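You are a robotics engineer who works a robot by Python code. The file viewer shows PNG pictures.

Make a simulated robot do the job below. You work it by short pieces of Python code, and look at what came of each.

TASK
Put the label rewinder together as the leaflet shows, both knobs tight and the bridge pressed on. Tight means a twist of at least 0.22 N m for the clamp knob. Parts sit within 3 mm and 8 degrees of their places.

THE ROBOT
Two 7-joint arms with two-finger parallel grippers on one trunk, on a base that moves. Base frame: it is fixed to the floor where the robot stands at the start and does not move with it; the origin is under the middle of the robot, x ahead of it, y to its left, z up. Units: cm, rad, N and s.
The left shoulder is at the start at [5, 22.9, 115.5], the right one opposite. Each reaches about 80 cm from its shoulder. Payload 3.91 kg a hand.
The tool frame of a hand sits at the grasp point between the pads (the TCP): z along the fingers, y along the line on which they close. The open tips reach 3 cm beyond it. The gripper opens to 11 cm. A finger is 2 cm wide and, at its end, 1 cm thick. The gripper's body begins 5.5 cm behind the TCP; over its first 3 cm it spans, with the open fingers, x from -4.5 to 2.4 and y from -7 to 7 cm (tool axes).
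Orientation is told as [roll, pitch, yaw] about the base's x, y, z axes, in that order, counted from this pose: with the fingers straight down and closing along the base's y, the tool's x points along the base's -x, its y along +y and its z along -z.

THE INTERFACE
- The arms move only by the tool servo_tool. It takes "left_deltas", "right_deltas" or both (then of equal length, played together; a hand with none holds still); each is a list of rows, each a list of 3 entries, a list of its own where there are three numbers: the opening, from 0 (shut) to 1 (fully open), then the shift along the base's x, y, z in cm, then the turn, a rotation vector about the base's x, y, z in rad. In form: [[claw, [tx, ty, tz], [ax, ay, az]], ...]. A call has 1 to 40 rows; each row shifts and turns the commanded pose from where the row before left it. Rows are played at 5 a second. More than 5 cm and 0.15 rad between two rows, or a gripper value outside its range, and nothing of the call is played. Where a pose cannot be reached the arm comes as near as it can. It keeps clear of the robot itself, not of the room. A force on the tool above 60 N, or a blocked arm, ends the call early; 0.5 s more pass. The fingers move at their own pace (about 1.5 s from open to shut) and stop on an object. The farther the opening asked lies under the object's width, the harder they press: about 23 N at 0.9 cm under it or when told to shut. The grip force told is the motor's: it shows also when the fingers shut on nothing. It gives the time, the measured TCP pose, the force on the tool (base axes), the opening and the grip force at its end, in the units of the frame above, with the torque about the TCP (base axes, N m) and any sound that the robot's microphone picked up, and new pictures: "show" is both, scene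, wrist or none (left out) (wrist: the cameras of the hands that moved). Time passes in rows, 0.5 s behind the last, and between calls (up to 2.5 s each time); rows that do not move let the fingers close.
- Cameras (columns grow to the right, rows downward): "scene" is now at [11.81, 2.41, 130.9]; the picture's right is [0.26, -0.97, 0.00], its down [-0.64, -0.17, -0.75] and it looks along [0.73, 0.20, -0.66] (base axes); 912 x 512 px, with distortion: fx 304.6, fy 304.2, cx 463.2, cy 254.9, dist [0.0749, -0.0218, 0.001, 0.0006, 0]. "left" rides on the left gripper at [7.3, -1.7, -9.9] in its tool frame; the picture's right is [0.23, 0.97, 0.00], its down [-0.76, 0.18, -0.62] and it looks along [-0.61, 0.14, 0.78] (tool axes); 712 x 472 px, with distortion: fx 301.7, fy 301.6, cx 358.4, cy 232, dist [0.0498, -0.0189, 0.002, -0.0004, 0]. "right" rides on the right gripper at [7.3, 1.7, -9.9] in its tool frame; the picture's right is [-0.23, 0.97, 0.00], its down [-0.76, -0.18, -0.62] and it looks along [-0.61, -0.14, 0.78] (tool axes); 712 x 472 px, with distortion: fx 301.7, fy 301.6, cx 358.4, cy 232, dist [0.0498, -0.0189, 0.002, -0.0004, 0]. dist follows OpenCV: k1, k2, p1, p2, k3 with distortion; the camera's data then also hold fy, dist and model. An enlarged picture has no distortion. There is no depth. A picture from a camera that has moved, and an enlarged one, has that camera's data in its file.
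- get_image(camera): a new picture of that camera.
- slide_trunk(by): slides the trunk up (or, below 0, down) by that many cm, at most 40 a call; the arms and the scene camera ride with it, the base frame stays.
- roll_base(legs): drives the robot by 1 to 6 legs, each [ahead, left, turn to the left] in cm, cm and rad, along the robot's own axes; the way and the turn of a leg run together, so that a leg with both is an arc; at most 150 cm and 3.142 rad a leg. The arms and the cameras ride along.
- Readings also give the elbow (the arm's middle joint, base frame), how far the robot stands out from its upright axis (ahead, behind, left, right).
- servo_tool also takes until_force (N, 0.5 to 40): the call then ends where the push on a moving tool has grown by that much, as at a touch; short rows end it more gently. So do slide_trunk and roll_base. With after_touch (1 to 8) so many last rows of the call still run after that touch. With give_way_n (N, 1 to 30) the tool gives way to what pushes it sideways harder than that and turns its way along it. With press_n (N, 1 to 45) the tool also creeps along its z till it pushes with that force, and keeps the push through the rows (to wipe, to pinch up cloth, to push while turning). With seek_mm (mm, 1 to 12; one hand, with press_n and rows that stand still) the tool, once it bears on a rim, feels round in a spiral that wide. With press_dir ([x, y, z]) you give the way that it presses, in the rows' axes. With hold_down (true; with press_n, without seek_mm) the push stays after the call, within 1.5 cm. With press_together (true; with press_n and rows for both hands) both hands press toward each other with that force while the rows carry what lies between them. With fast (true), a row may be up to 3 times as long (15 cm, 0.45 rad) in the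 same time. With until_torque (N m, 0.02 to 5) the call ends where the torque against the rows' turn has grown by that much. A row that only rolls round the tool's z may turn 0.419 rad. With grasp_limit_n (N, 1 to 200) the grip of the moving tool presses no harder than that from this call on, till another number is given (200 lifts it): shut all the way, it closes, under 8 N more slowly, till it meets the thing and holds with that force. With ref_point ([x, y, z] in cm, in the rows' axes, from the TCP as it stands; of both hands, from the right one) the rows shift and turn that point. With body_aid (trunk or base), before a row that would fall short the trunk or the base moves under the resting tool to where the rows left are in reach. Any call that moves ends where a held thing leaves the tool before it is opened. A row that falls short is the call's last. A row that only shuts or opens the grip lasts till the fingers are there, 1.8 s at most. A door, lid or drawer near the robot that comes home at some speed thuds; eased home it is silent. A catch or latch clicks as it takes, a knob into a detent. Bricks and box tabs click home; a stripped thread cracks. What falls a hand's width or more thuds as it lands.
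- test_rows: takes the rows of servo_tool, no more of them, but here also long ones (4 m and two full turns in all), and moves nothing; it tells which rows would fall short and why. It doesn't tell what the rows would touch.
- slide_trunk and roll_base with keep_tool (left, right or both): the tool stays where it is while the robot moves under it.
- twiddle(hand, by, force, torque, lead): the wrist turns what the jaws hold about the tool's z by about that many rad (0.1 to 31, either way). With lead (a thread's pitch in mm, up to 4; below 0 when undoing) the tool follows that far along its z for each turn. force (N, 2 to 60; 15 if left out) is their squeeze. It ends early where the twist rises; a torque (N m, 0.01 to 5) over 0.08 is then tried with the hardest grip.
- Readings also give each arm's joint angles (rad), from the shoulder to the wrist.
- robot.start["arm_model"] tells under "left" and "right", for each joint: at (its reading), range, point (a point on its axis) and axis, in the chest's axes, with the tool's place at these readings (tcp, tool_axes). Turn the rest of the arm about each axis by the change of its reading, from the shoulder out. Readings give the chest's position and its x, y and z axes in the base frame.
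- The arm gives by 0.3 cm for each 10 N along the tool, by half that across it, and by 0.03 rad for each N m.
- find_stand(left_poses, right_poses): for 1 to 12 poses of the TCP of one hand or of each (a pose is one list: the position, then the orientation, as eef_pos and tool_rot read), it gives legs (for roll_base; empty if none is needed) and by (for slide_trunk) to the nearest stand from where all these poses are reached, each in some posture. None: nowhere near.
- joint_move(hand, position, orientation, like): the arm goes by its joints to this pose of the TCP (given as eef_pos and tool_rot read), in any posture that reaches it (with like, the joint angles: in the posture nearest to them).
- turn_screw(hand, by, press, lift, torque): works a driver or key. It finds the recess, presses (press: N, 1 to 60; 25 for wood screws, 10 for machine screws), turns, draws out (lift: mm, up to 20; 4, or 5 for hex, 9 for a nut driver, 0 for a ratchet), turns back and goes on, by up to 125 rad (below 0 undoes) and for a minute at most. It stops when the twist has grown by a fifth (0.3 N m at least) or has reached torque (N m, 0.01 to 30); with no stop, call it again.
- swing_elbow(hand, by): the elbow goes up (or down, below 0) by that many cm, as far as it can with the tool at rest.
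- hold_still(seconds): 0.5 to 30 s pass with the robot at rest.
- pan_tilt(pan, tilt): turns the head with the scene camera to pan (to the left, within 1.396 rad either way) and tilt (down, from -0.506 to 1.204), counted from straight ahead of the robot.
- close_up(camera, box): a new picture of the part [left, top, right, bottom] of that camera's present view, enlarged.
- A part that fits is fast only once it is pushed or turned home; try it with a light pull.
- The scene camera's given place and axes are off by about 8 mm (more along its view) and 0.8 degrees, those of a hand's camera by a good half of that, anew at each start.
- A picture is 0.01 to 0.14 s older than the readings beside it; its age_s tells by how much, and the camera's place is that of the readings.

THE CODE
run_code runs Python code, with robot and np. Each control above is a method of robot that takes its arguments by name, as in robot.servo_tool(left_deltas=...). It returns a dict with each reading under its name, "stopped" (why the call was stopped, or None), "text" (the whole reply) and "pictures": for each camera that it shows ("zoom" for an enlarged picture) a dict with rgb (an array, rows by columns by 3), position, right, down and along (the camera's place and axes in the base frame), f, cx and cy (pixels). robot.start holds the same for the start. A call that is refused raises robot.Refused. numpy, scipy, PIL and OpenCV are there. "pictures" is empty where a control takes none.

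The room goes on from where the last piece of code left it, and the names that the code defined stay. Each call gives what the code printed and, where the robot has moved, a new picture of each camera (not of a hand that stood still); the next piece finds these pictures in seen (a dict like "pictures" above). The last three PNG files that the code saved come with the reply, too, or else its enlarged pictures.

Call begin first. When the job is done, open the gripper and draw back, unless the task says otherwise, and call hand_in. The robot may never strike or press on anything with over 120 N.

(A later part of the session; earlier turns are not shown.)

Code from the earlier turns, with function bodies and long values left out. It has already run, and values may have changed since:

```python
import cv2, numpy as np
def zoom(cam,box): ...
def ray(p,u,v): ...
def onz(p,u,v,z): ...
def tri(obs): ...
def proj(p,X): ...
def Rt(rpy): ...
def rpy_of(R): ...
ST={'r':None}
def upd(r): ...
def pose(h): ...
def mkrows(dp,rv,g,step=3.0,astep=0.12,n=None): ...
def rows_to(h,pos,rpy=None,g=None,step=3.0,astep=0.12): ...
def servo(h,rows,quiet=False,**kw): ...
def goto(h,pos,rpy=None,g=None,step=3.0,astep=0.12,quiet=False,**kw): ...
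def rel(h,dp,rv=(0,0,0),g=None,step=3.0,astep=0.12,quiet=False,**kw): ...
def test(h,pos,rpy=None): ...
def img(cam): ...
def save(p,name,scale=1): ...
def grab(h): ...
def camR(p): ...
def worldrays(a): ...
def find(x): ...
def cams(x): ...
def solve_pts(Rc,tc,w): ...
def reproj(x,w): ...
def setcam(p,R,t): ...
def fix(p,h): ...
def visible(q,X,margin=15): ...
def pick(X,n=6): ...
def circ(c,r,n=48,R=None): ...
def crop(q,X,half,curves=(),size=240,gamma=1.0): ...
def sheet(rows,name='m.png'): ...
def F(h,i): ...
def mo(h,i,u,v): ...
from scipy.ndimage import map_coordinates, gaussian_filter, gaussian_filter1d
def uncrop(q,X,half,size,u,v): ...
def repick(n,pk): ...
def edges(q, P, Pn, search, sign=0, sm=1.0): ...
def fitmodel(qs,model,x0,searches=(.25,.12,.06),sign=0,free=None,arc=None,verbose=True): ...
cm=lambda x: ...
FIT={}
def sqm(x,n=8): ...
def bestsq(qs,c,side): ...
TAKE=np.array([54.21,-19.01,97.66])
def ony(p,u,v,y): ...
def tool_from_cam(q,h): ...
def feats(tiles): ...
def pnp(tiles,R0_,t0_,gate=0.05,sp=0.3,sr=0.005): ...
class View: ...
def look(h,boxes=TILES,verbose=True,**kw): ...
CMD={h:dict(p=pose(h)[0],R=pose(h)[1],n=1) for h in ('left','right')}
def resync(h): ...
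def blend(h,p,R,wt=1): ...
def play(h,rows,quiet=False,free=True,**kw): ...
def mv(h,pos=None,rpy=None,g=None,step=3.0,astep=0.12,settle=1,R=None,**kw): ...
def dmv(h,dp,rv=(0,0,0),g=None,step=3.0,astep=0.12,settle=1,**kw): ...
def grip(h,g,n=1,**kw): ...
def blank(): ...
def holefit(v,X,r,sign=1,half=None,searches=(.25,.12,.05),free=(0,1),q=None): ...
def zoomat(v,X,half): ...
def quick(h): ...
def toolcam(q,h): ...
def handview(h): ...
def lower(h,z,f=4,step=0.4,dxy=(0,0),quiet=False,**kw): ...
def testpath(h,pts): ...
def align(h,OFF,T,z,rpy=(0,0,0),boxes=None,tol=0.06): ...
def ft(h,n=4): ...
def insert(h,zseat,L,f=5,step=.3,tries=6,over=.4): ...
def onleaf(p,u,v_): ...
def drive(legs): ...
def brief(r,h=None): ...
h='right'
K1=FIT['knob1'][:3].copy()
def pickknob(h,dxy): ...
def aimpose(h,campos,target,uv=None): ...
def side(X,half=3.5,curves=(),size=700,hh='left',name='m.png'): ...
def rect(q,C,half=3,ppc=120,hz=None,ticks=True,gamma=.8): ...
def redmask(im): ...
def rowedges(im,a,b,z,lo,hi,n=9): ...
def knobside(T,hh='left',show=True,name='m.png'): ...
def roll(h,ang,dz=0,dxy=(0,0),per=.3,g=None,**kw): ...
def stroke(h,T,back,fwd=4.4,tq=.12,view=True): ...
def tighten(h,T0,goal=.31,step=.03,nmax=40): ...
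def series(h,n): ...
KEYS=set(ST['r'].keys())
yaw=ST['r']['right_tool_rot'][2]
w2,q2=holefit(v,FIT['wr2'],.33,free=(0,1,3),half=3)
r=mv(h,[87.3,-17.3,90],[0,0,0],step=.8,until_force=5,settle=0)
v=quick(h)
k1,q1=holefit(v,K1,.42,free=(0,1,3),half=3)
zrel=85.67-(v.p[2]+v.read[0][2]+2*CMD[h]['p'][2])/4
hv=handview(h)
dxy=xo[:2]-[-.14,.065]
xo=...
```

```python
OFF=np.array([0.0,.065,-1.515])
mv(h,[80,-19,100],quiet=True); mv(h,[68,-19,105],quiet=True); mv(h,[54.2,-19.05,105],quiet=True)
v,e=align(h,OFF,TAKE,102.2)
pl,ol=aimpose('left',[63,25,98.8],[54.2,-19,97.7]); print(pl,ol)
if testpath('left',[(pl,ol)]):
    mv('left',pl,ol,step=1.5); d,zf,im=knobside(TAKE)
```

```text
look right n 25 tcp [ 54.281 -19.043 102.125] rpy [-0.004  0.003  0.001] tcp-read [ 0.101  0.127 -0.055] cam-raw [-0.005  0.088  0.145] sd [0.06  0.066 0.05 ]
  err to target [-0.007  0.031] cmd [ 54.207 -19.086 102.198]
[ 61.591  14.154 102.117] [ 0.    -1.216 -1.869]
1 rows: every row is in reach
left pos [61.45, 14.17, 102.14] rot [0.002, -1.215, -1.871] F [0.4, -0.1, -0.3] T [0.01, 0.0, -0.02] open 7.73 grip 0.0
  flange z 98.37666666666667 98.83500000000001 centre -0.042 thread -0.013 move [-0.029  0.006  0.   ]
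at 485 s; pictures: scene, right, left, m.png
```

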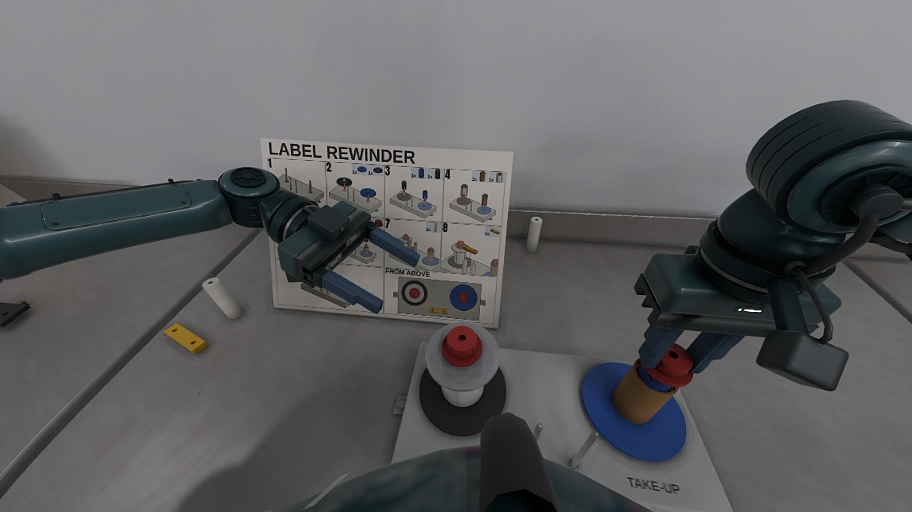

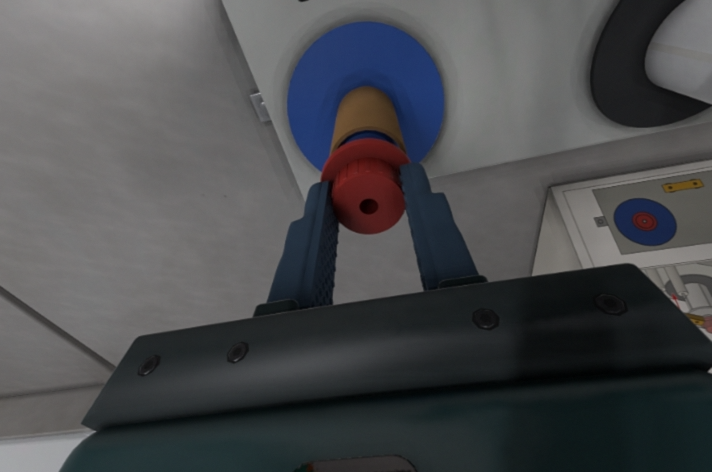

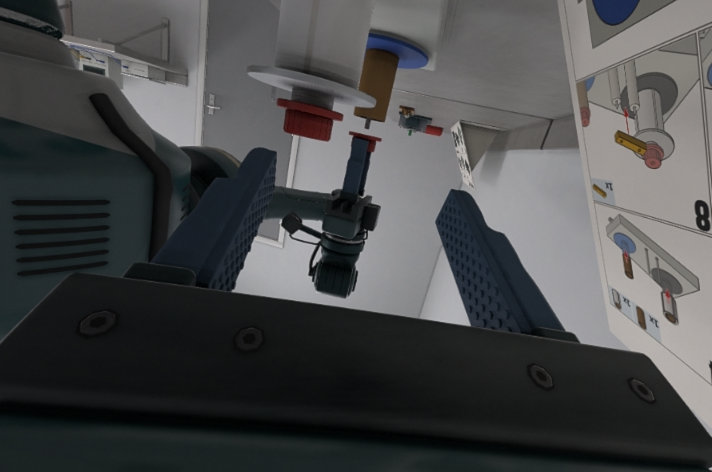

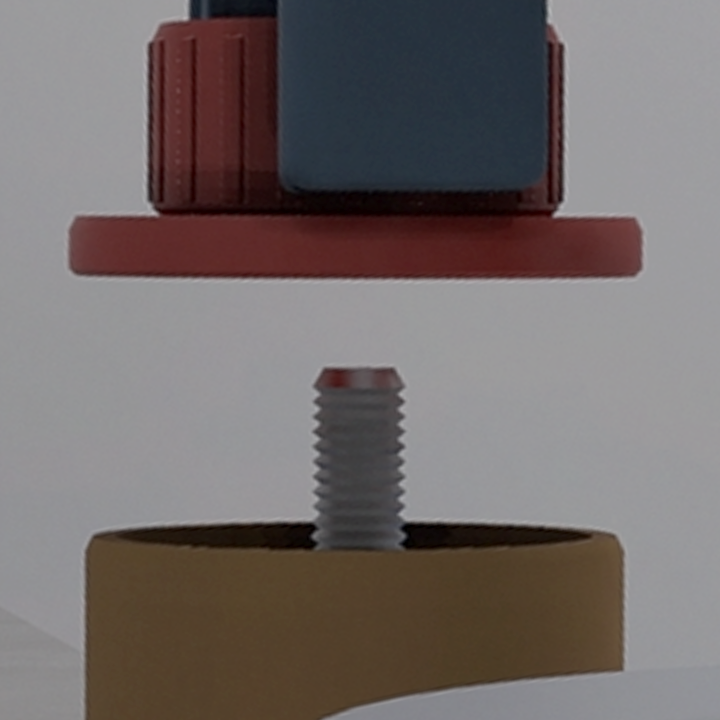

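```python
lower(h,101.7,dxy=(-.03,.035),quiet=True,step=.15)
r=lower(h,100.0,f=3.5,step=.08)
d,zf,im=knobside(TAKE); print(ft(h,2),ST['r']['right_joint angles'])
```

```text
right pos [54.32, -19.02, 101.36] rot [0.0, 0.003, 0.002] F [0.3, -1.0, -0.8] T [0.01, -0.03, 0.02] open 3.24 grip 22.9
  >> stopped in row 8 (right hand): the force on the tool changed by as much as was asked; the commanded pose now lies on the row's line, as far along as the tool got
  flange z 97.51 97.97666666666667 centre 0.046 thread -0.004 move [ 0.049 -0.01  -0.   ]
(array([-0.245, -0.02 , -0.395]), array([0.01 , 0.   , 0.005])) [1.62, 0.977, -1.407, 2.361, -1.403, 1.698, -1.749]
at 489 s; pictures: scene, right, m.png
```

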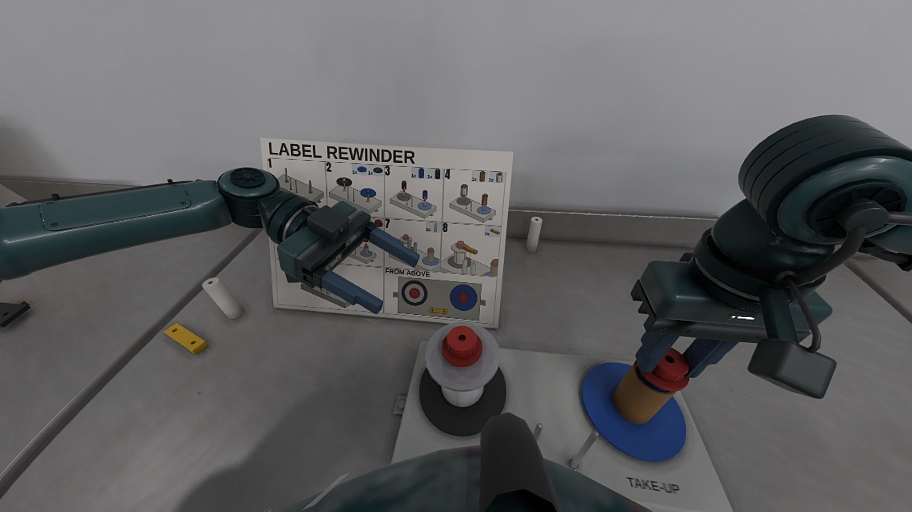

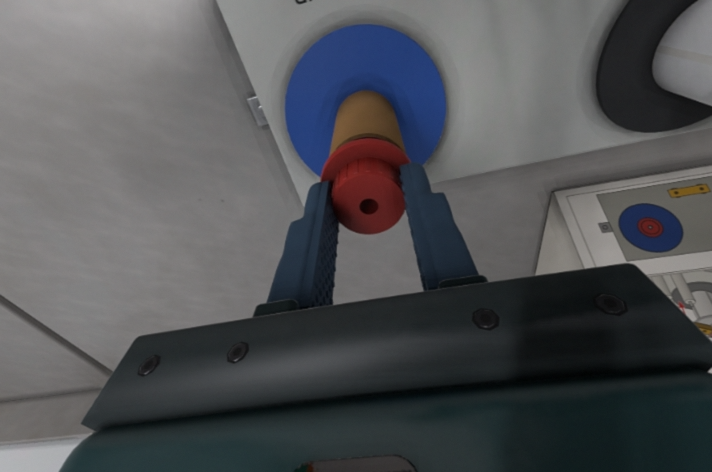

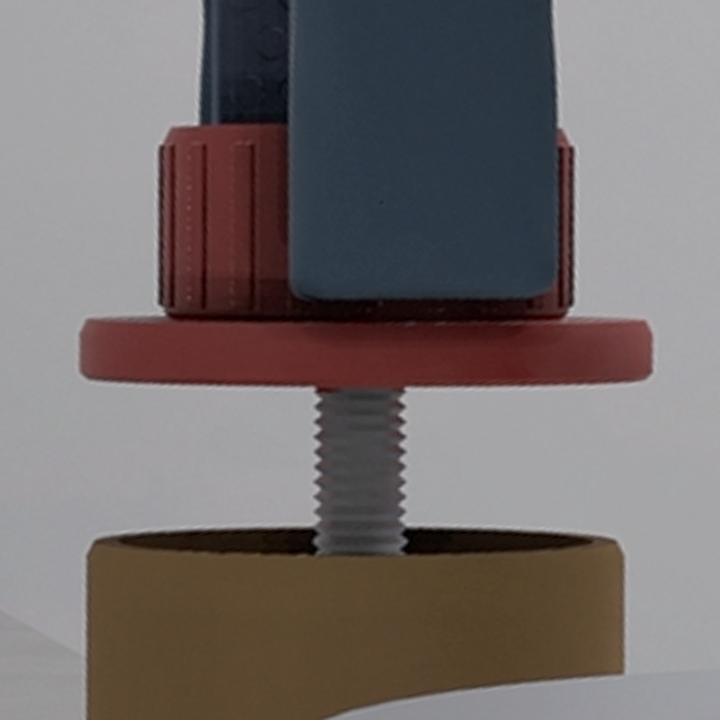

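```python
hv=handview(h); q=zoomat(hv,[0,0,88.27-101.33],7.5)
xd=fitmodel([q],cm,[-.1,.05,88.27-101.33,5.98],free=[0,1,3],searches=(.4,.2,.1),sign=1,arc=lambda q,P,x:P[:,0]<x[0]+2.5)
dmv(h,[0,0,-.15],quiet=True,free=False,step=.05); print(ft(h,4)); d,zf,im=knobside(TAKE)
```

```text
fit [  0.07    0.1   -13.06    5.991] mad 0.016 n 29
(array([ 0.247, -1.065, -0.07 ]), array([-0.035,  0.007,  0.005]))
  flange z 97.36833333333334 97.83500000000001 centre 0.025 thread -0.0 move [ 0.025 -0.005 -0.   ]
at 492 s; pictures: scene, m.png
```

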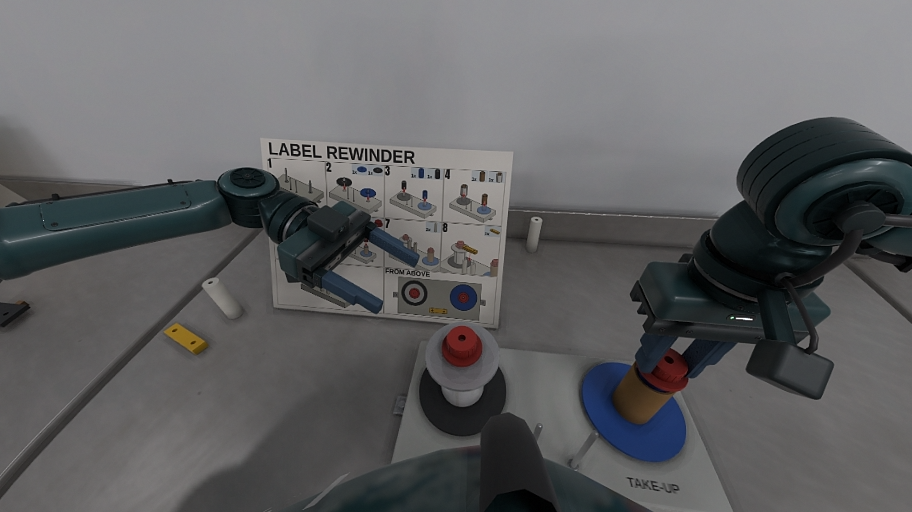

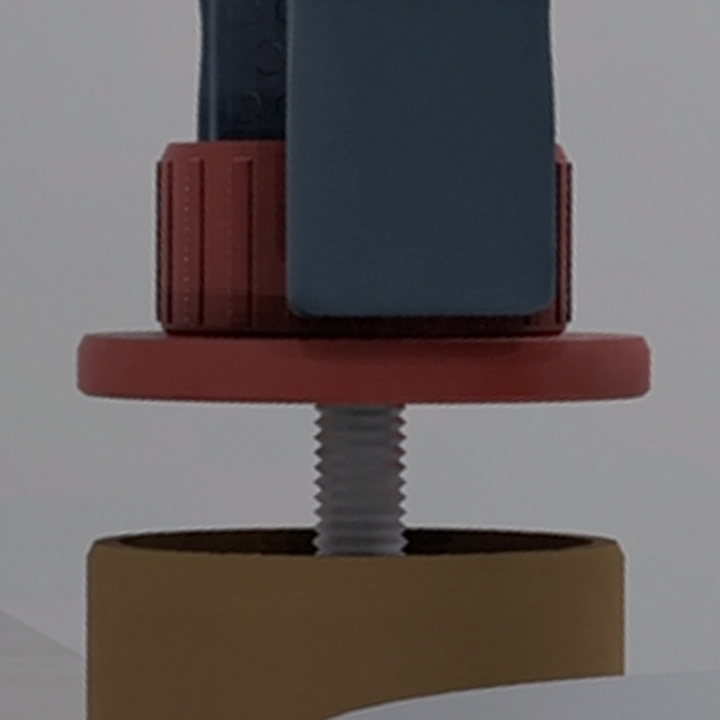

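```python
lower(h,CMD[h]['p'][2]-.15,dxy=(.02,-.04),quiet=True,step=.08)
r=lower(h,100.0,f=3.5,step=.08)
d,zf,im=knobside(TAKE); print(ft(h,2),ST['r']['right_joint angles'])
```

```text
right pos [54.27, -19.11, 100.54] rot [-0.001, 0.003, 0.002] F [0.3, -0.9, 0.8] T [-0.07, 0.03, 0.0] open 3.23 grip 22.8
  >> stopped in row 8 (right hand): the force on the tool changed by as much as was asked; the commanded pose now lies on the row's line, as far along as the tool got
  flange z 96.62666666666668 97.10166666666667 centre -0.004 thread -0.004 move [-0.  0.  0.]
(array([ 0.085, -2.37 ,  0.15 ]), array([-0.075,  0.015, -0.035])) [1.599, 0.979, -1.419, 2.365, -1.433, 1.688, -1.751]
at 495 s; pictures: scene, right, m.png
```

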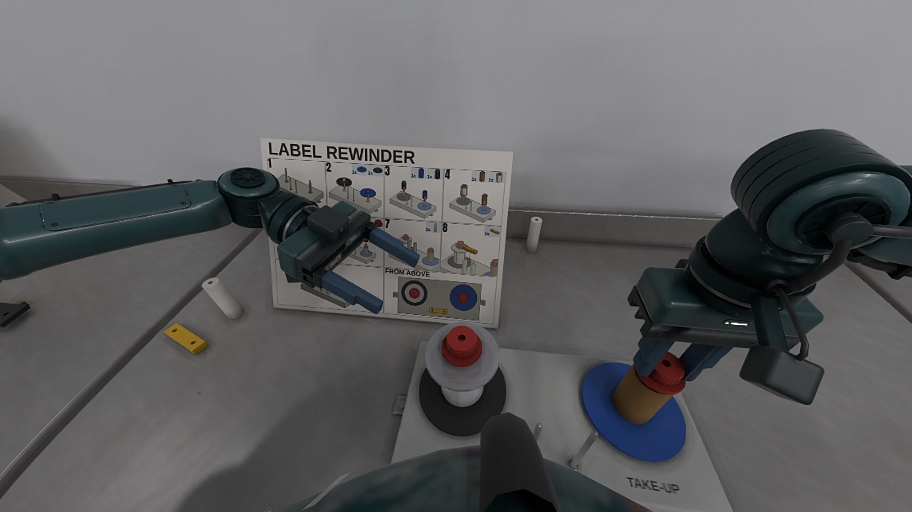

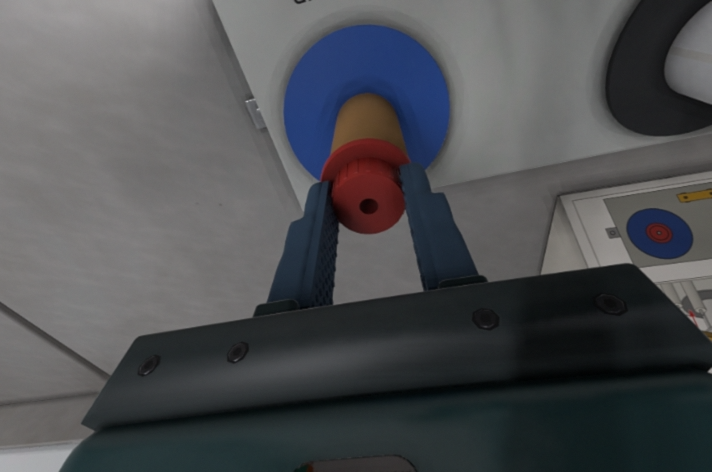

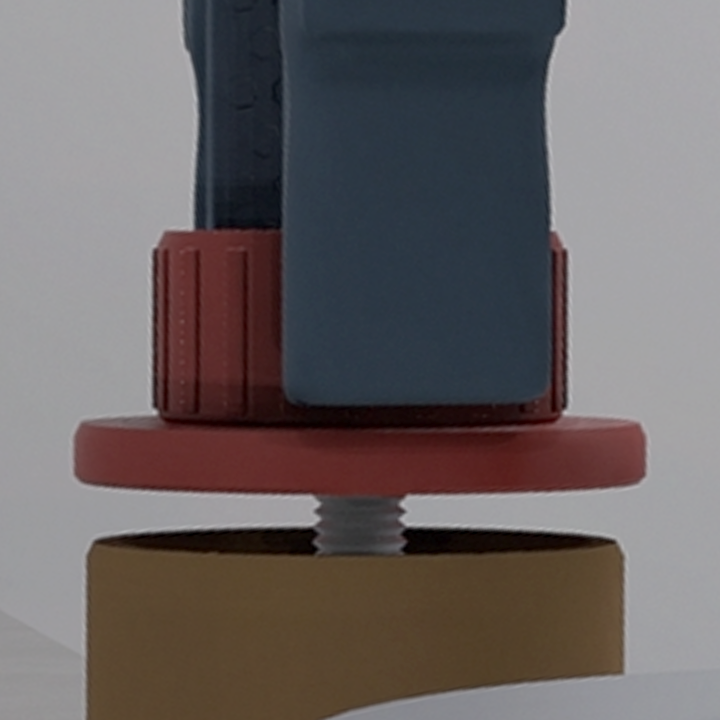

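```python
dmv(h,[0,-.05,-.08],quiet=True,free=False)
t=robot.test_rows(right_deltas=[[0,[0,0,0],[0,0,-.3]]]*14); print(t['text'])
if 'every row' in t['text']:
    r=roll(h,-4.2,dz=-.125*4.2/6.283,per=.25,until_torque=.12); print(ft(h,2), ST['r']['right_joint angles']); knobside(TAKE)
    for i in range(3):
        if r['stopped']: break
        r=stroke(h,TAKE,4.2,4.2)
```

```text
every row is in reach
right pos [54.28, -19.08, 100.33] rot [-0.003, 0.004, 2.076] F [3.2, -0.5, 0.6] T [-0.13, -0.07, 0.04] open 3.22 grip 23.1
(array([ 3.24, -1.51,  0.63]), array([-0.145, -0.045,  0.03 ])) [1.714, 0.991, -1.555, 2.372, -1.422, 1.609, 2.447]
  flange z 96.55166666666668 97.01 centre -0.0 thread -0.004 move [ 0.004 -0.001 -0.   ]
F [-0.3    0.365 -0.115] T [-0.04   0.015 -0.02 ] rot [0.002, -0.001, 2.079] j7 -1.749 2.45
  flange z 96.46000000000001 96.92666666666668 centre -0.008 thread -0.008 move [-0.  0.  0.]
F [ 2.33  -1.765  0.195] T [-0.155  0.01   0.02 ] rot [0.002, 0.006, 2.081] j7 -1.747 2.452
  flange z 96.38500000000002 96.84333333333335 centre -0.008 thread -0.008 move [-0.  0.  0.]
F [ 3.065 -2.47   1.46 ] T [-0.065  0.     0.035] rot [0.003, 0.002, 2.074] j7 -1.749 2.459
  flange z 96.28500000000001 96.75166666666668 centre -0.008 thread -0.008 move [-0.  0.  0.]
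at 527 s; pictures: scene, right, m.png
```

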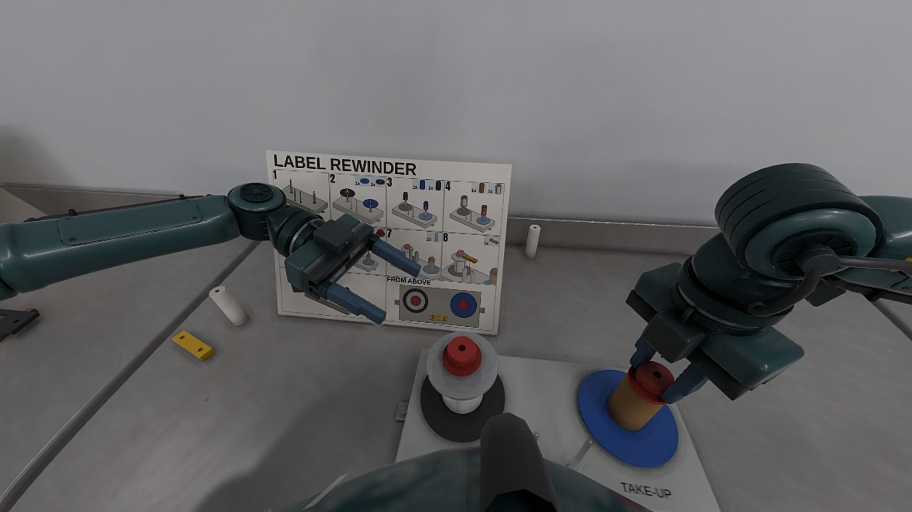

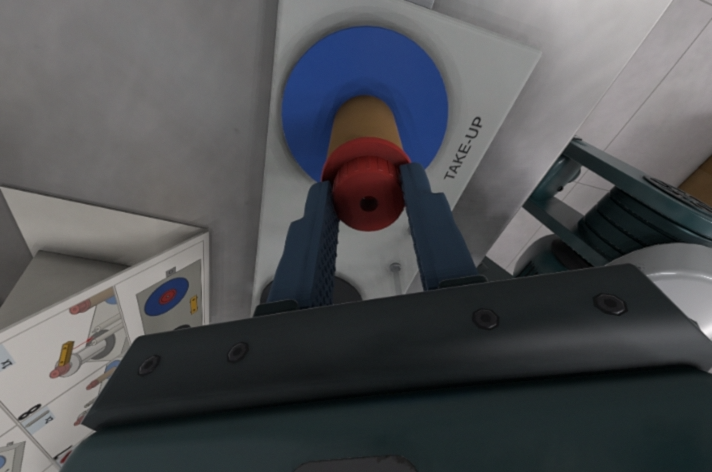

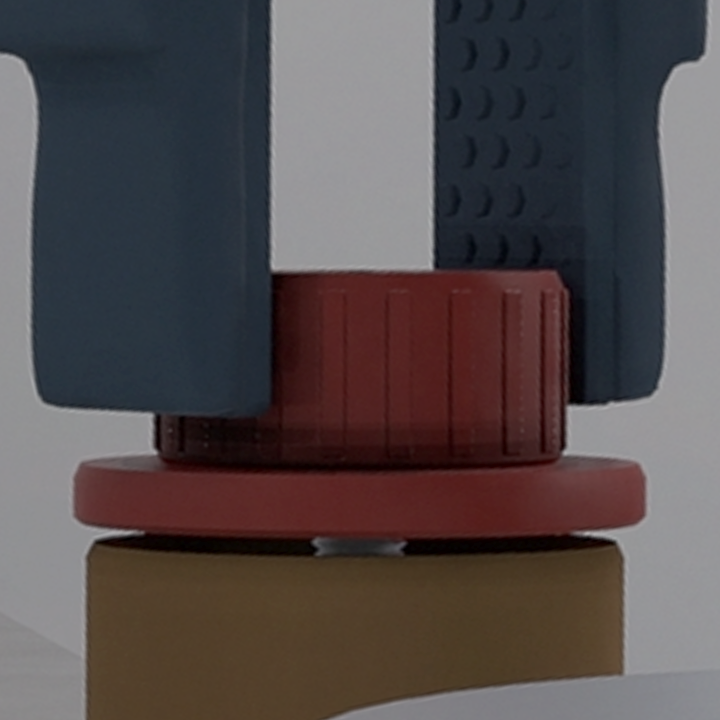

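```python
grip(h,.38,n=1,quiet=True); dmv(h,[0,0,-.2],quiet=True,free=False)
for i in range(3):
    grip(h,.38,n=1,quiet=True); roll(h,4.2,per=.4,quiet=True); grip(h,0,n=2,quiet=True)
    r=roll(h,-4.2,dz=-.085,per=.12,until_torque=.13); print(r['right_joint angles']); knobside(TAKE)
    if r['stopped']: break
```

```text
right pos [54.22, -19.19, 100.11] rot [-0.002, 0.004, 2.073] F [3.6, 0.6, 0.7] T [-0.19, 0.03, 0.04] open 3.07 grip 22.4
[1.529, 0.988, -1.426, 2.379, -1.511, 1.665, 2.457]
  flange z 96.19333333333334 96.66833333333335 centre -0.0 thread -0.008 move [ 0.008 -0.002 -0.   ]
right pos [54.3, -19.19, 100.25] rot [0.0, 0.008, 2.267] F [0.4, -0.1, -0.1] T [0.01, -0.02, -0.11] open 3.3 grip 22.7
  >> stopped in row 34 (right hand): the torque grew by the amount asked; the commanded pose is now the measured one
[1.484, 0.984, -1.408, 2.381, -1.545, 1.672, 2.264]
  flange z 96.08500000000001 96.58500000000001 centre -0.008 thread -0.058 move [ 0.049 -0.01  -0.   ]
at 552 s; pictures: scene, right, m.png
```

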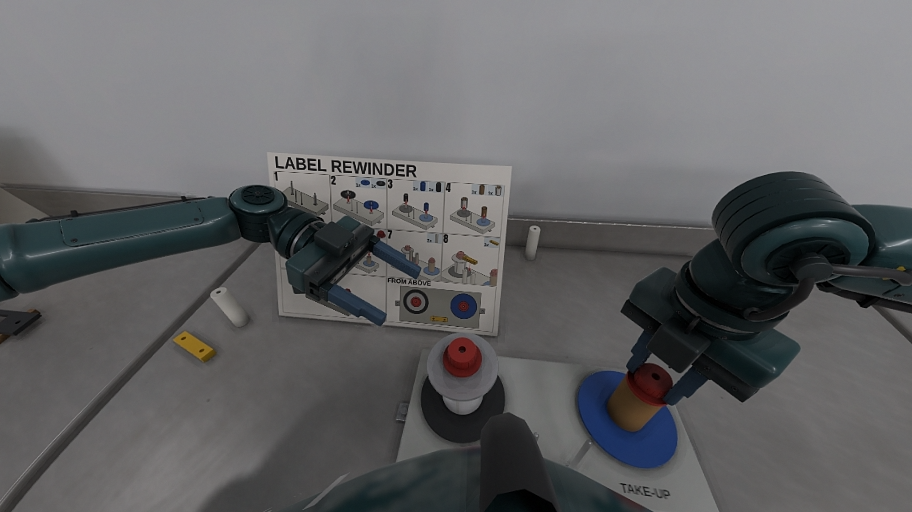

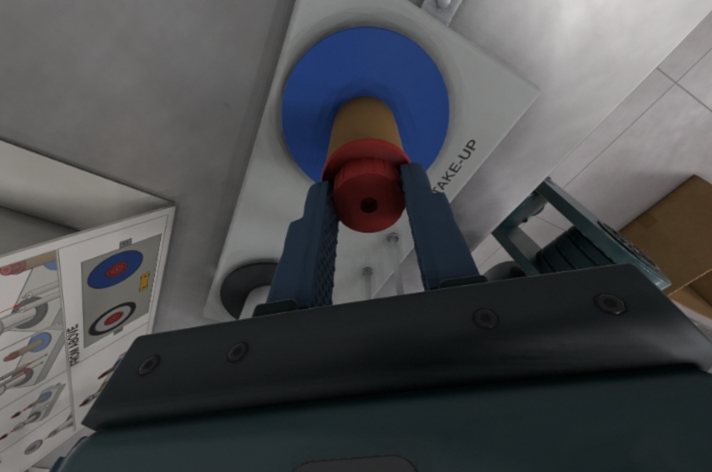

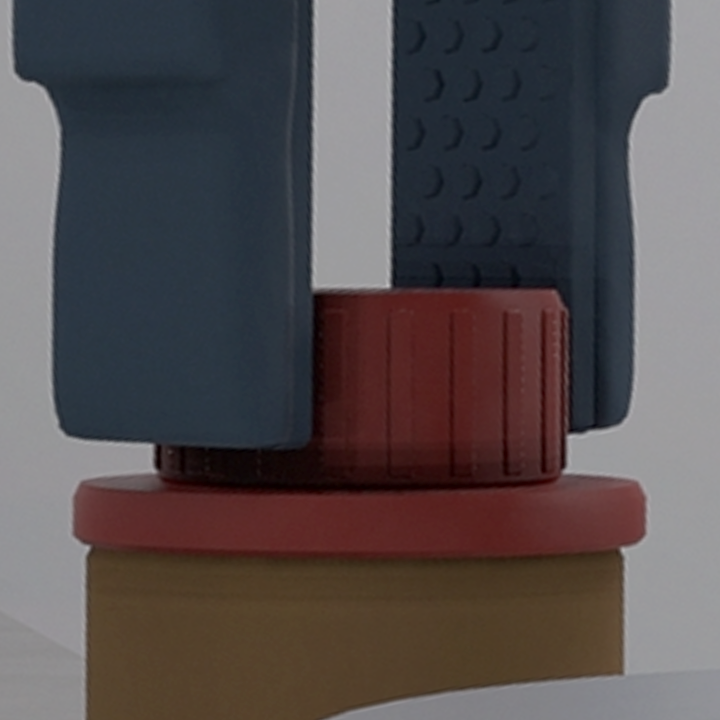

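```python
grip(h,.38,n=1,quiet=True); roll(h,4.0,per=.4,quiet=True); dmv(h,[0,0,-.12],quiet=True,free=False); T0=ft(h,4)[1]
grip(h,0,n=2,quiet=True); print(T0,ft(h,2))
tot=0;hist=[]
for i in range(22):
    r=play(h,[[0.,[0,0,0],[0,0,-.07]]],quiet=True,free=False); tot+=.07; t0=r['right_ft_torque'][2]-T0[2]
    ex=[k for k in r if k not in KEYS and 'joints allow' not in k]
    s_=series(h,2); hist.append(t0); print('%.2f'%tot,'now %.2f'%t0,s_,[r[k] for k in ex])
    if ex or r['stopped'] or (np.mean(hist[-2:])>.46): break
d,zf,im=knobside(TAKE)
```

```text
[-0.005  0.005  0.005] (array([-0.155,  1.715,  0.035]), array([ 0.   , -0.005, -0.03 ]))
0.07 now 0.20 [0.1, 0.15] []
0.14 now 0.23 [0.16, 0.11] []
0.21 now 0.26 [0.2, 0.14] []
0.28 now 0.27 [0.17, 0.12] []
0.35 now 0.29 [0.18, 0.11] []
0.42 now 0.28 [0.28, 0.18] []
0.49 now 0.23 [0.19, 0.11] []
0.56 now 0.18 [0.11, 0.05] []
0.63 now 0.10 [0.09, 0.11] []
0.70 now 0.05 [-0.01, 0.02] []
0.77 now 0.01 [-0.02, 0.02] []
0.84 now 0.02 [0.03, -0.02] []
0.91 now 0.05 [0.01, -0.02] []
0.98 now 0.39 [0.25, 0.19] []
1.05 now 0.47 [0.31, 0.2] []
1.12 now 0.41 [0.3, 0.24] []
1.19 now 0.49 [0.33, 0.3] []
1.26 now 0.51 [0.39, 0.31] []
  flange z 96.10166666666667 96.57666666666668 centre -0.0 thread 0.004 move [-0.004  0.001  0.   ]
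at 587 s; pictures: scene, right, m.png
```

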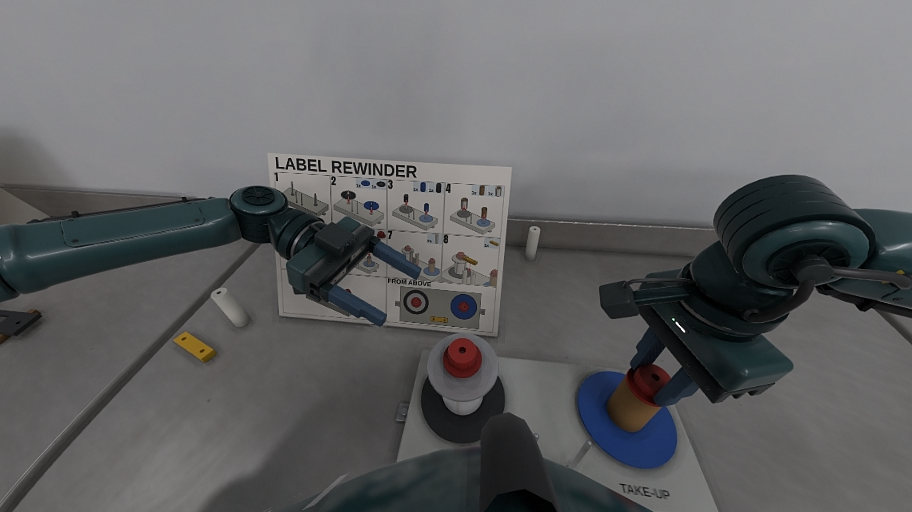

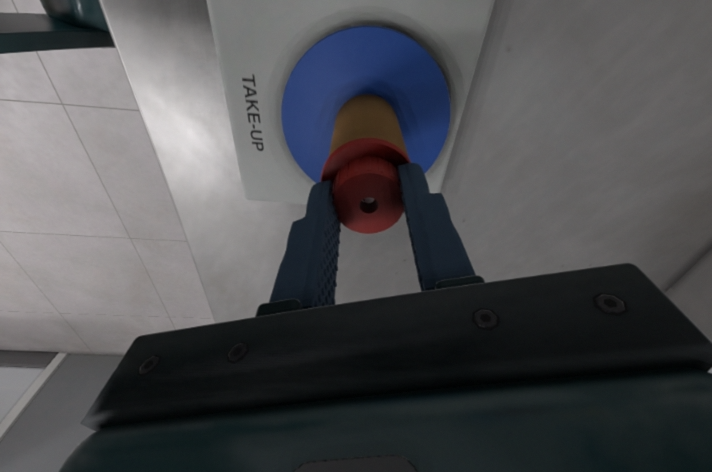

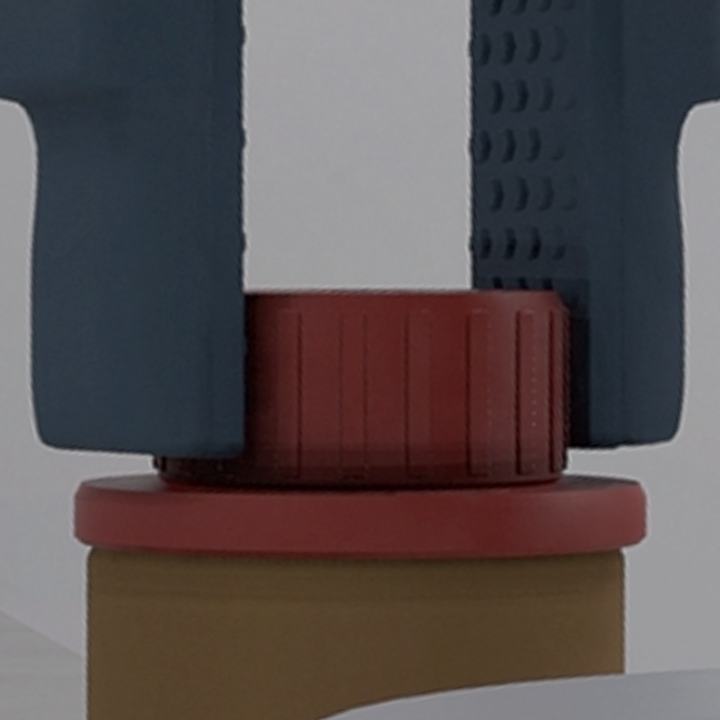

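```python
d,zf,imA=knobside(TAKE,show=False)
r=play(h,[[0.,[0,0,0],[0,0,-.06]]],free=False); print(series(h,3))
d,zf,imB=knobside(TAKE,show=False)
save(np.vstack([imA[280:580],imB[280:580]]),'m.png')
pa=imA[330:440,260:460].mean((0,2));pb=imB[330:440,260:460].mean((0,2)); pa=np.gradient(gaussian_filter1d(pa,1));pb=np.gradient(gaussian_filter1d(pb,1))
cc=[np.dot(pa[30:-30],np.roll(pb,-s)[30:-30]) for s in range(-20,21)]; s=np.argmax(cc)-20; print('rib shift px',s,'rad',s/120/1.68)
```

```text
flange z 96.10166666666667 96.57666666666668 centre -0.0 thread 0.017 move [-0.016  0.003  0.   ]
right pos [54.3, -19.1, 99.97] rot [0.001, 0.009, -1.311] F [0.7, -1.2, 0.8] T [0.02, 0.01, 0.55] open 3.07 grip 23.0
[0.47, 0.32, 0.22]
  flange z 96.09333333333335 96.58500000000001 centre -0.004 thread -0.0 move [-0.004  0.001  0.   ]
rib shift px -12 rad -0.05952380952380953
at 589 s; pictures: scene, right, m.png
```

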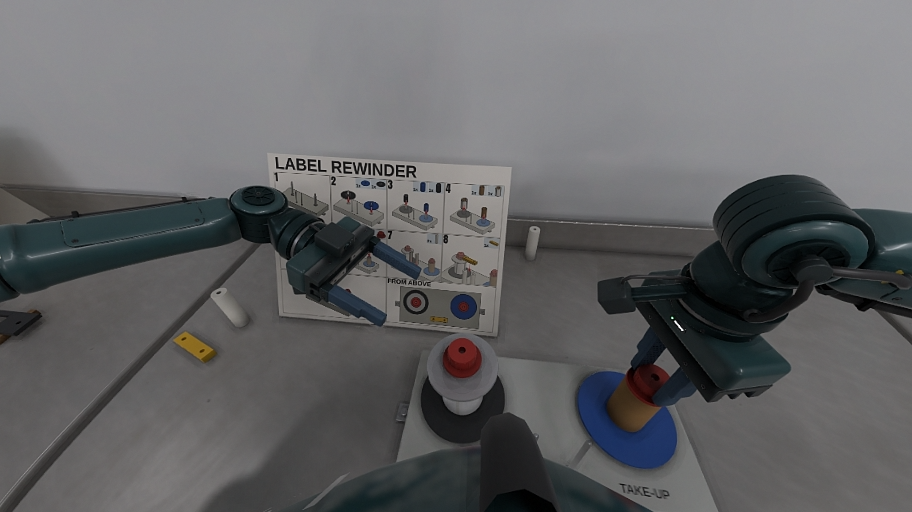

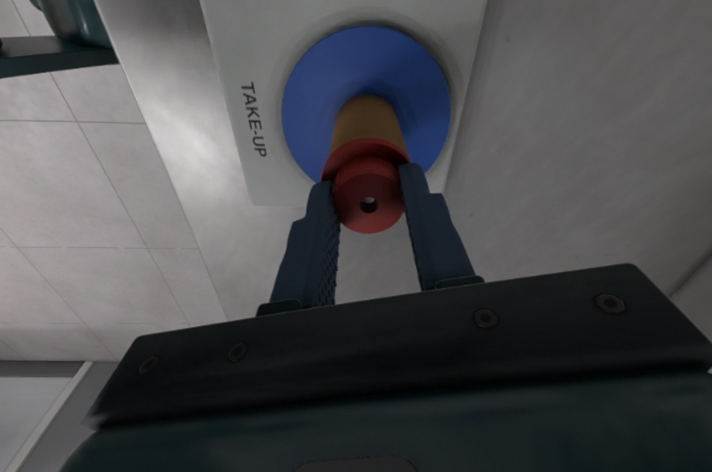

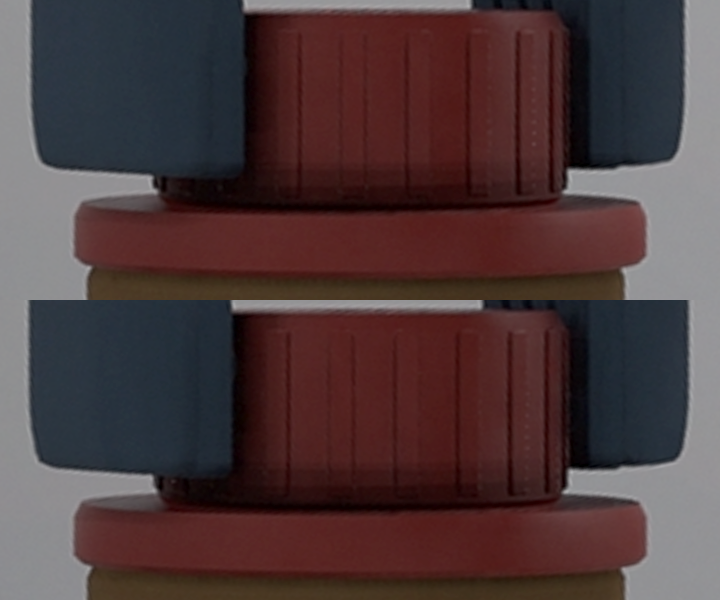

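```python
grip(h,.42,n=2,quiet=True); resync(h)
dmv(h,[0,0,5],quiet=True); mv(h,[58,-20,106],[0,0,0],quiet=True,astep=.14)
W2=np.array([89.9,-9.33,91.92]); oW=[0,-.55,.3]; zt_=Rt(oW)[:,2]; G2=W2+[0,0,-1.0]
print(zt_)
ok=testpath(h,[([74,-17,104],oW),(G2-8*zt_+[0,0,1],oW),(G2+[0,0,4.5],oW),(G2,oW),(G2+[0,0,3],oW),([78,-16,103],oW),([66,-26,110],oW)])
if ok:
    mv(h,[74,-17,104],oW,g=.40,quiet=True); mv(h,G2-8*zt_+[0,-1.5,1],oW,step=1.5)
    print(ST['r']['right_elbow'])
    v=look(h); w2,q2=holefit(v,W2,.33,free=(0,1,3),half=3)
    save(zoom('scene',[470,120,680,330]),'m.png')
```

```text
[ 0.499  0.154 -0.853]
10 rows: every row is in reach
right pos [85.99, -12.08, 98.59] rot [-0.003, -0.553, 0.303] F [1.2, 0.1, 0.1] T [0.02, 0.04, 0.04] open 4.37 grip 0.1
[56.1, -36.7, 111.88]
look right n 0 tcp [ 85.865 -12.052  98.588] rpy [-0.004 -0.553  0.302] tcp-read [-0.125  0.028 -0.002] cam-raw [0. 0. 0.] sd None
   fit [89.832 -9.363 91.92   0.325] mad 0.000 n 48
at 597 s; pictures: scene, right, m.png
```

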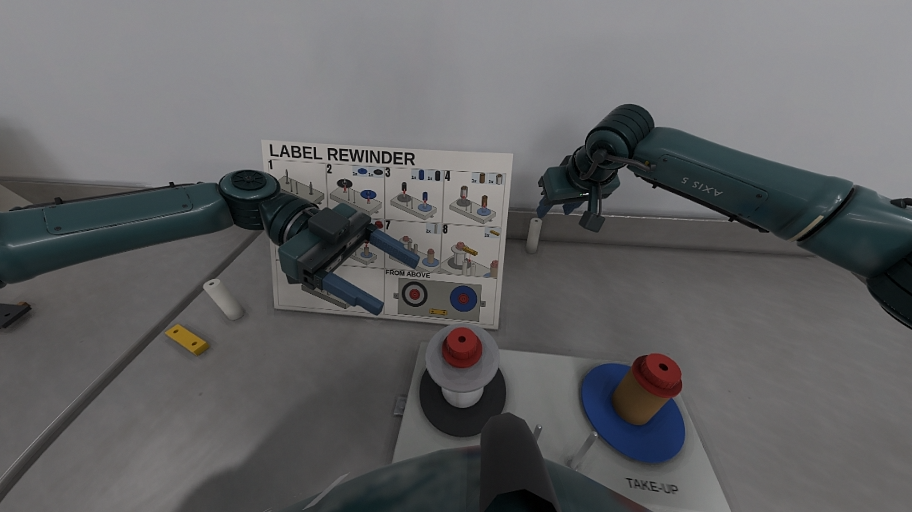

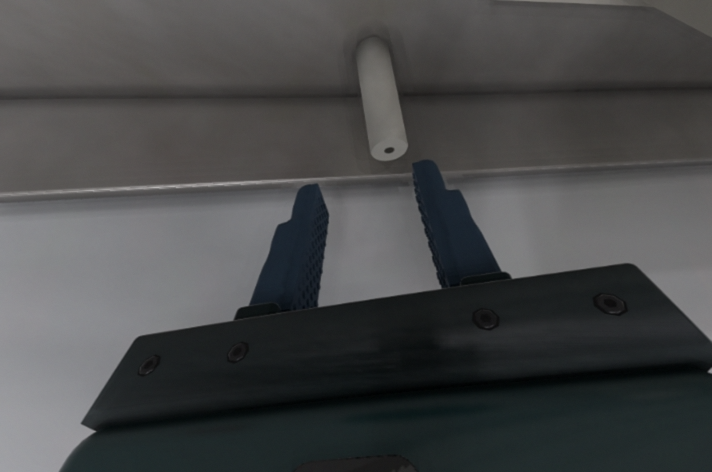

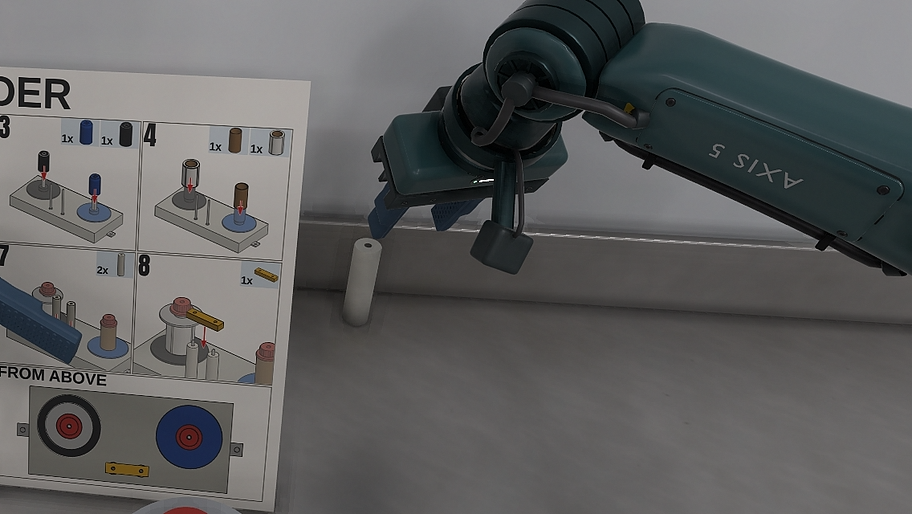

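```python
r=mv(h,G2-5.5*zt_,oW,step=.6,until_force=4,settle=0,quiet=True)
v=quick(h); w2,q2=holefit(v,W2,.33,free=(0,1,3),half=3); dl=Rt(oW).T@(w2[:3]+[0,0,-1]-v.p); print('grasp point in tool',dl)
if not r['stopped'] and abs(dl[1]-.065)<.5:
    tgt=G2+Rt(oW)[:,1]*(dl[1]-.065)
    r=mv(h,tgt,oW,step=.5,until_force=3,settle=0)
    v=quick(h); w2,q2=holefit(v,W2,.33,free=(0,1,3),half=3); print('grasp point in tool',Rt(oW).T@(w2[:3]+[0,0,-1]-v.p))
    sheet([[crop(q2,w2[:3],3,[cm(w2)],size=400)]])
```

```text
fit [89.804 -9.272 91.92   0.321] mad 0.001 n 48
grasp point in tool [0.109 0.098 5.334]
right pos [89.93, -9.44, 90.82] rot [0.001, -0.544, 0.3] F [0.7, 0.2, 0.2] T [0.0, 0.0, -0.01] open 4.37 grip 0.0
   fit [89.497 -9.296 91.92   0.309] mad 0.002 n 48
grasp point in tool [ 0.26   0.122 -0.286]
at 602 s; pictures: scene, right, m.png
```

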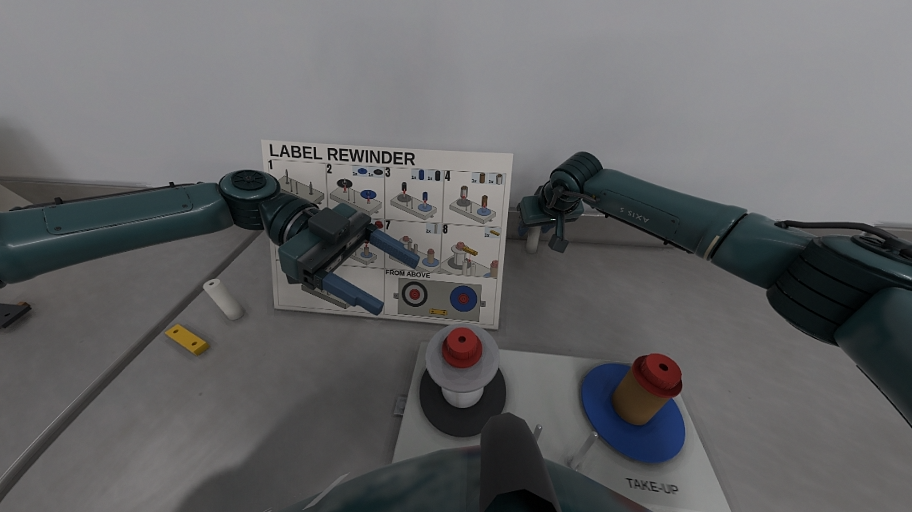

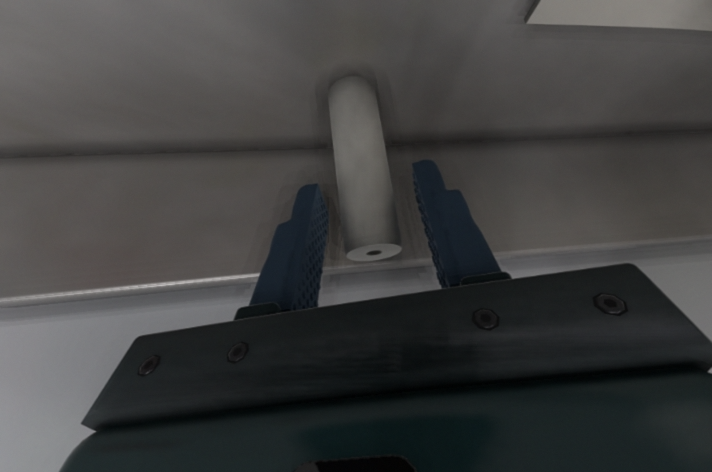

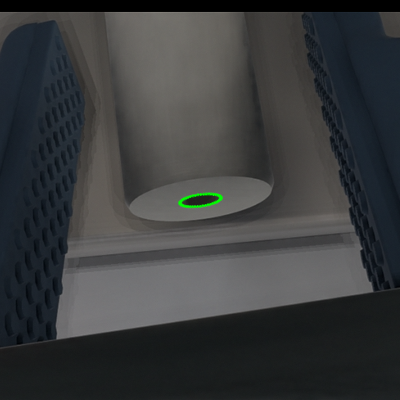

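```python
grip(h,0,n=3,grasp_limit_n=18); zg2=(pose(h)[0][2]+CMD[h]['p'][2])/2; pitch2=ST['r']['right_tool_rot'][1]
hv=handview(h); qa=zoomat(hv,[0,0,-1],5)
dmv(h,[-.5,-.3,3],step=1,quiet=True); mv(h,[78,-18,103],oW,step=2,quiet=True); mv(h,[68,-30,111],oW)
hv=handview(h); qb=zoomat(hv,[0,0,-1],5); save(np.hstack([qa['rgb'],qb['rgb']]),'m.png'); print(zg2,pitch2)
```

```text
right pos [89.99, -9.23, 90.89] rot [0.001, -0.544, 0.3] F [0.5, -0.4, 0.0] T [-0.03, 0.03, 0.01] open 2.2 grip 17.9
right pos [67.94, -30.02, 110.98] rot [-0.002, -0.547, 0.3] F [0.5, 0.6, -0.1] T [-0.01, 0.03, 0.02] open 2.2 grip 18.7
90.89785714285712 -0.544
at 608 s; pictures: scene, right, m.png
```

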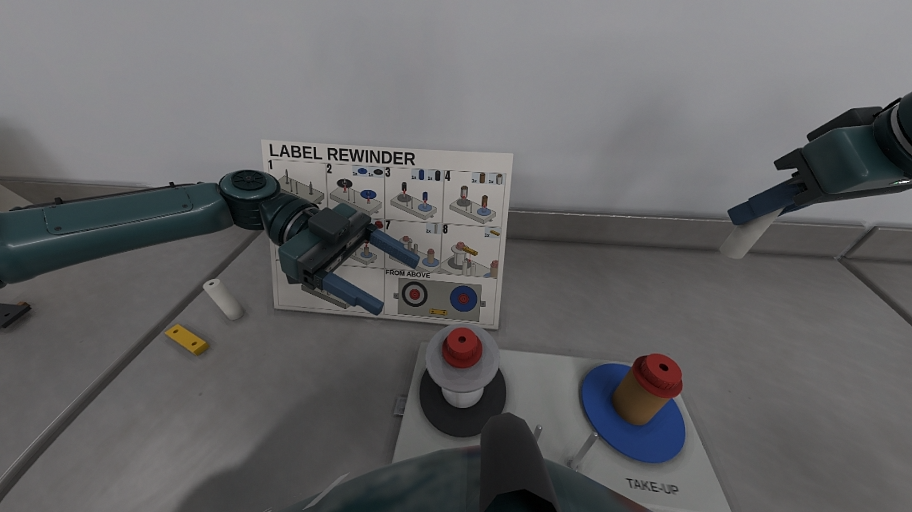

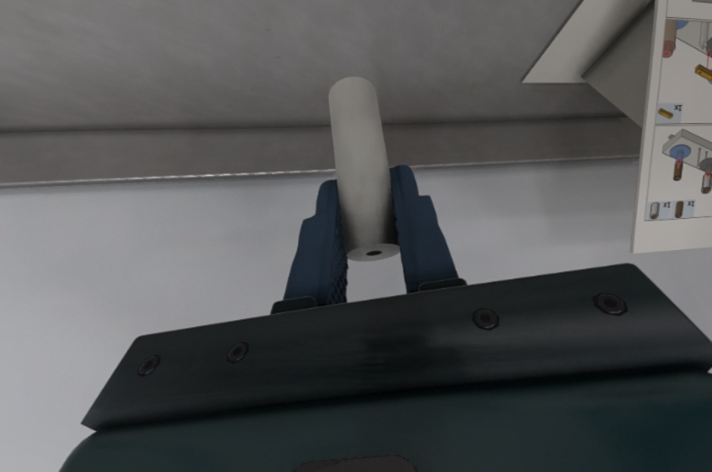

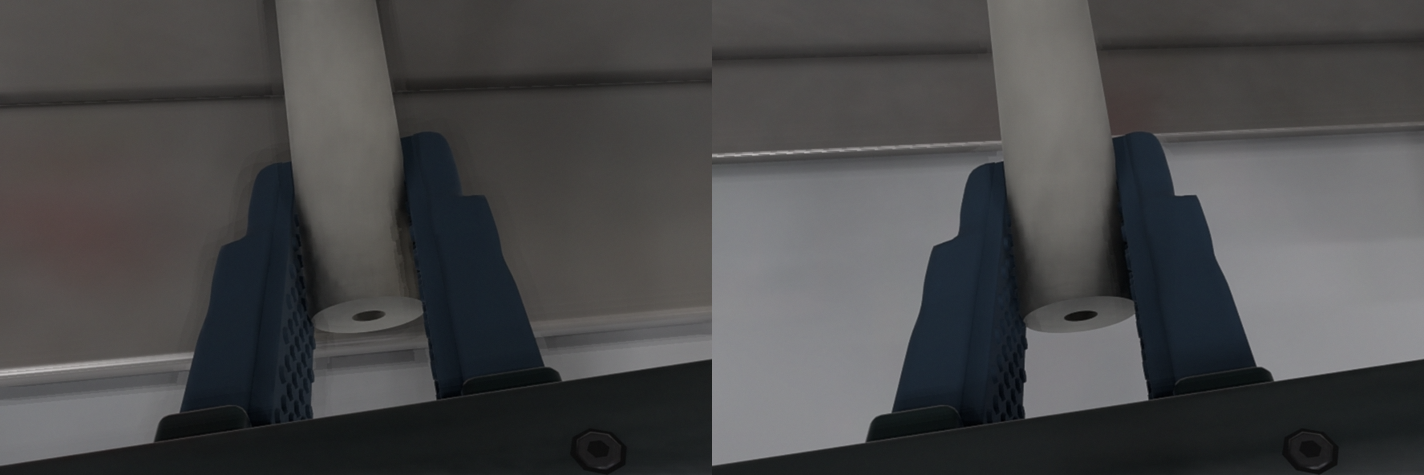

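```python
mv('left',CMD['left']['p']+[0,8,3],quiet=True)
r=drive([[-14,0,0]])
P1=np.array([46.93,-5.48,97.35]);P2=np.array([46.94,-10.66,97.35])
oP=[0,-.547,0.15]
ok=testpath(h,[([50,-14,110],oP),([*P2[:2],106],oP),([*P2[:2],95],oP),([P2[0]-2,P2[1],104],oP)])
pl,ol=aimpose('left',[41.5,24,98.2],[46.9,-10,97.5]); print(pl,ol)
ok2=testpath('left',[(pl,ol)])
```

```text
[8.95, -0.37, -0.003] None [47.8, 29.5, 57.9, 58.8]
left pos [47.44, 22.28, 105.17] rot [0.002, -1.218, -1.868] F [-0.6, -1.1, 0.2] T [0.01, -0.01, 0.0] open 7.73 grip 0.0
right pos [54.0, -29.94, 110.98] rot [-0.002, -0.548, 0.3] F [-0.1, 0.3, -0.6] T [-0.04, 0.02, 0.0] open 2.2 grip 18.0
5 rows: every row is in reach
[ 43.947  13.354 101.562] [ 0.    -1.22  -1.514]
1 rows: every row is in reach
at 611 s; pictures: scene, right, left
```

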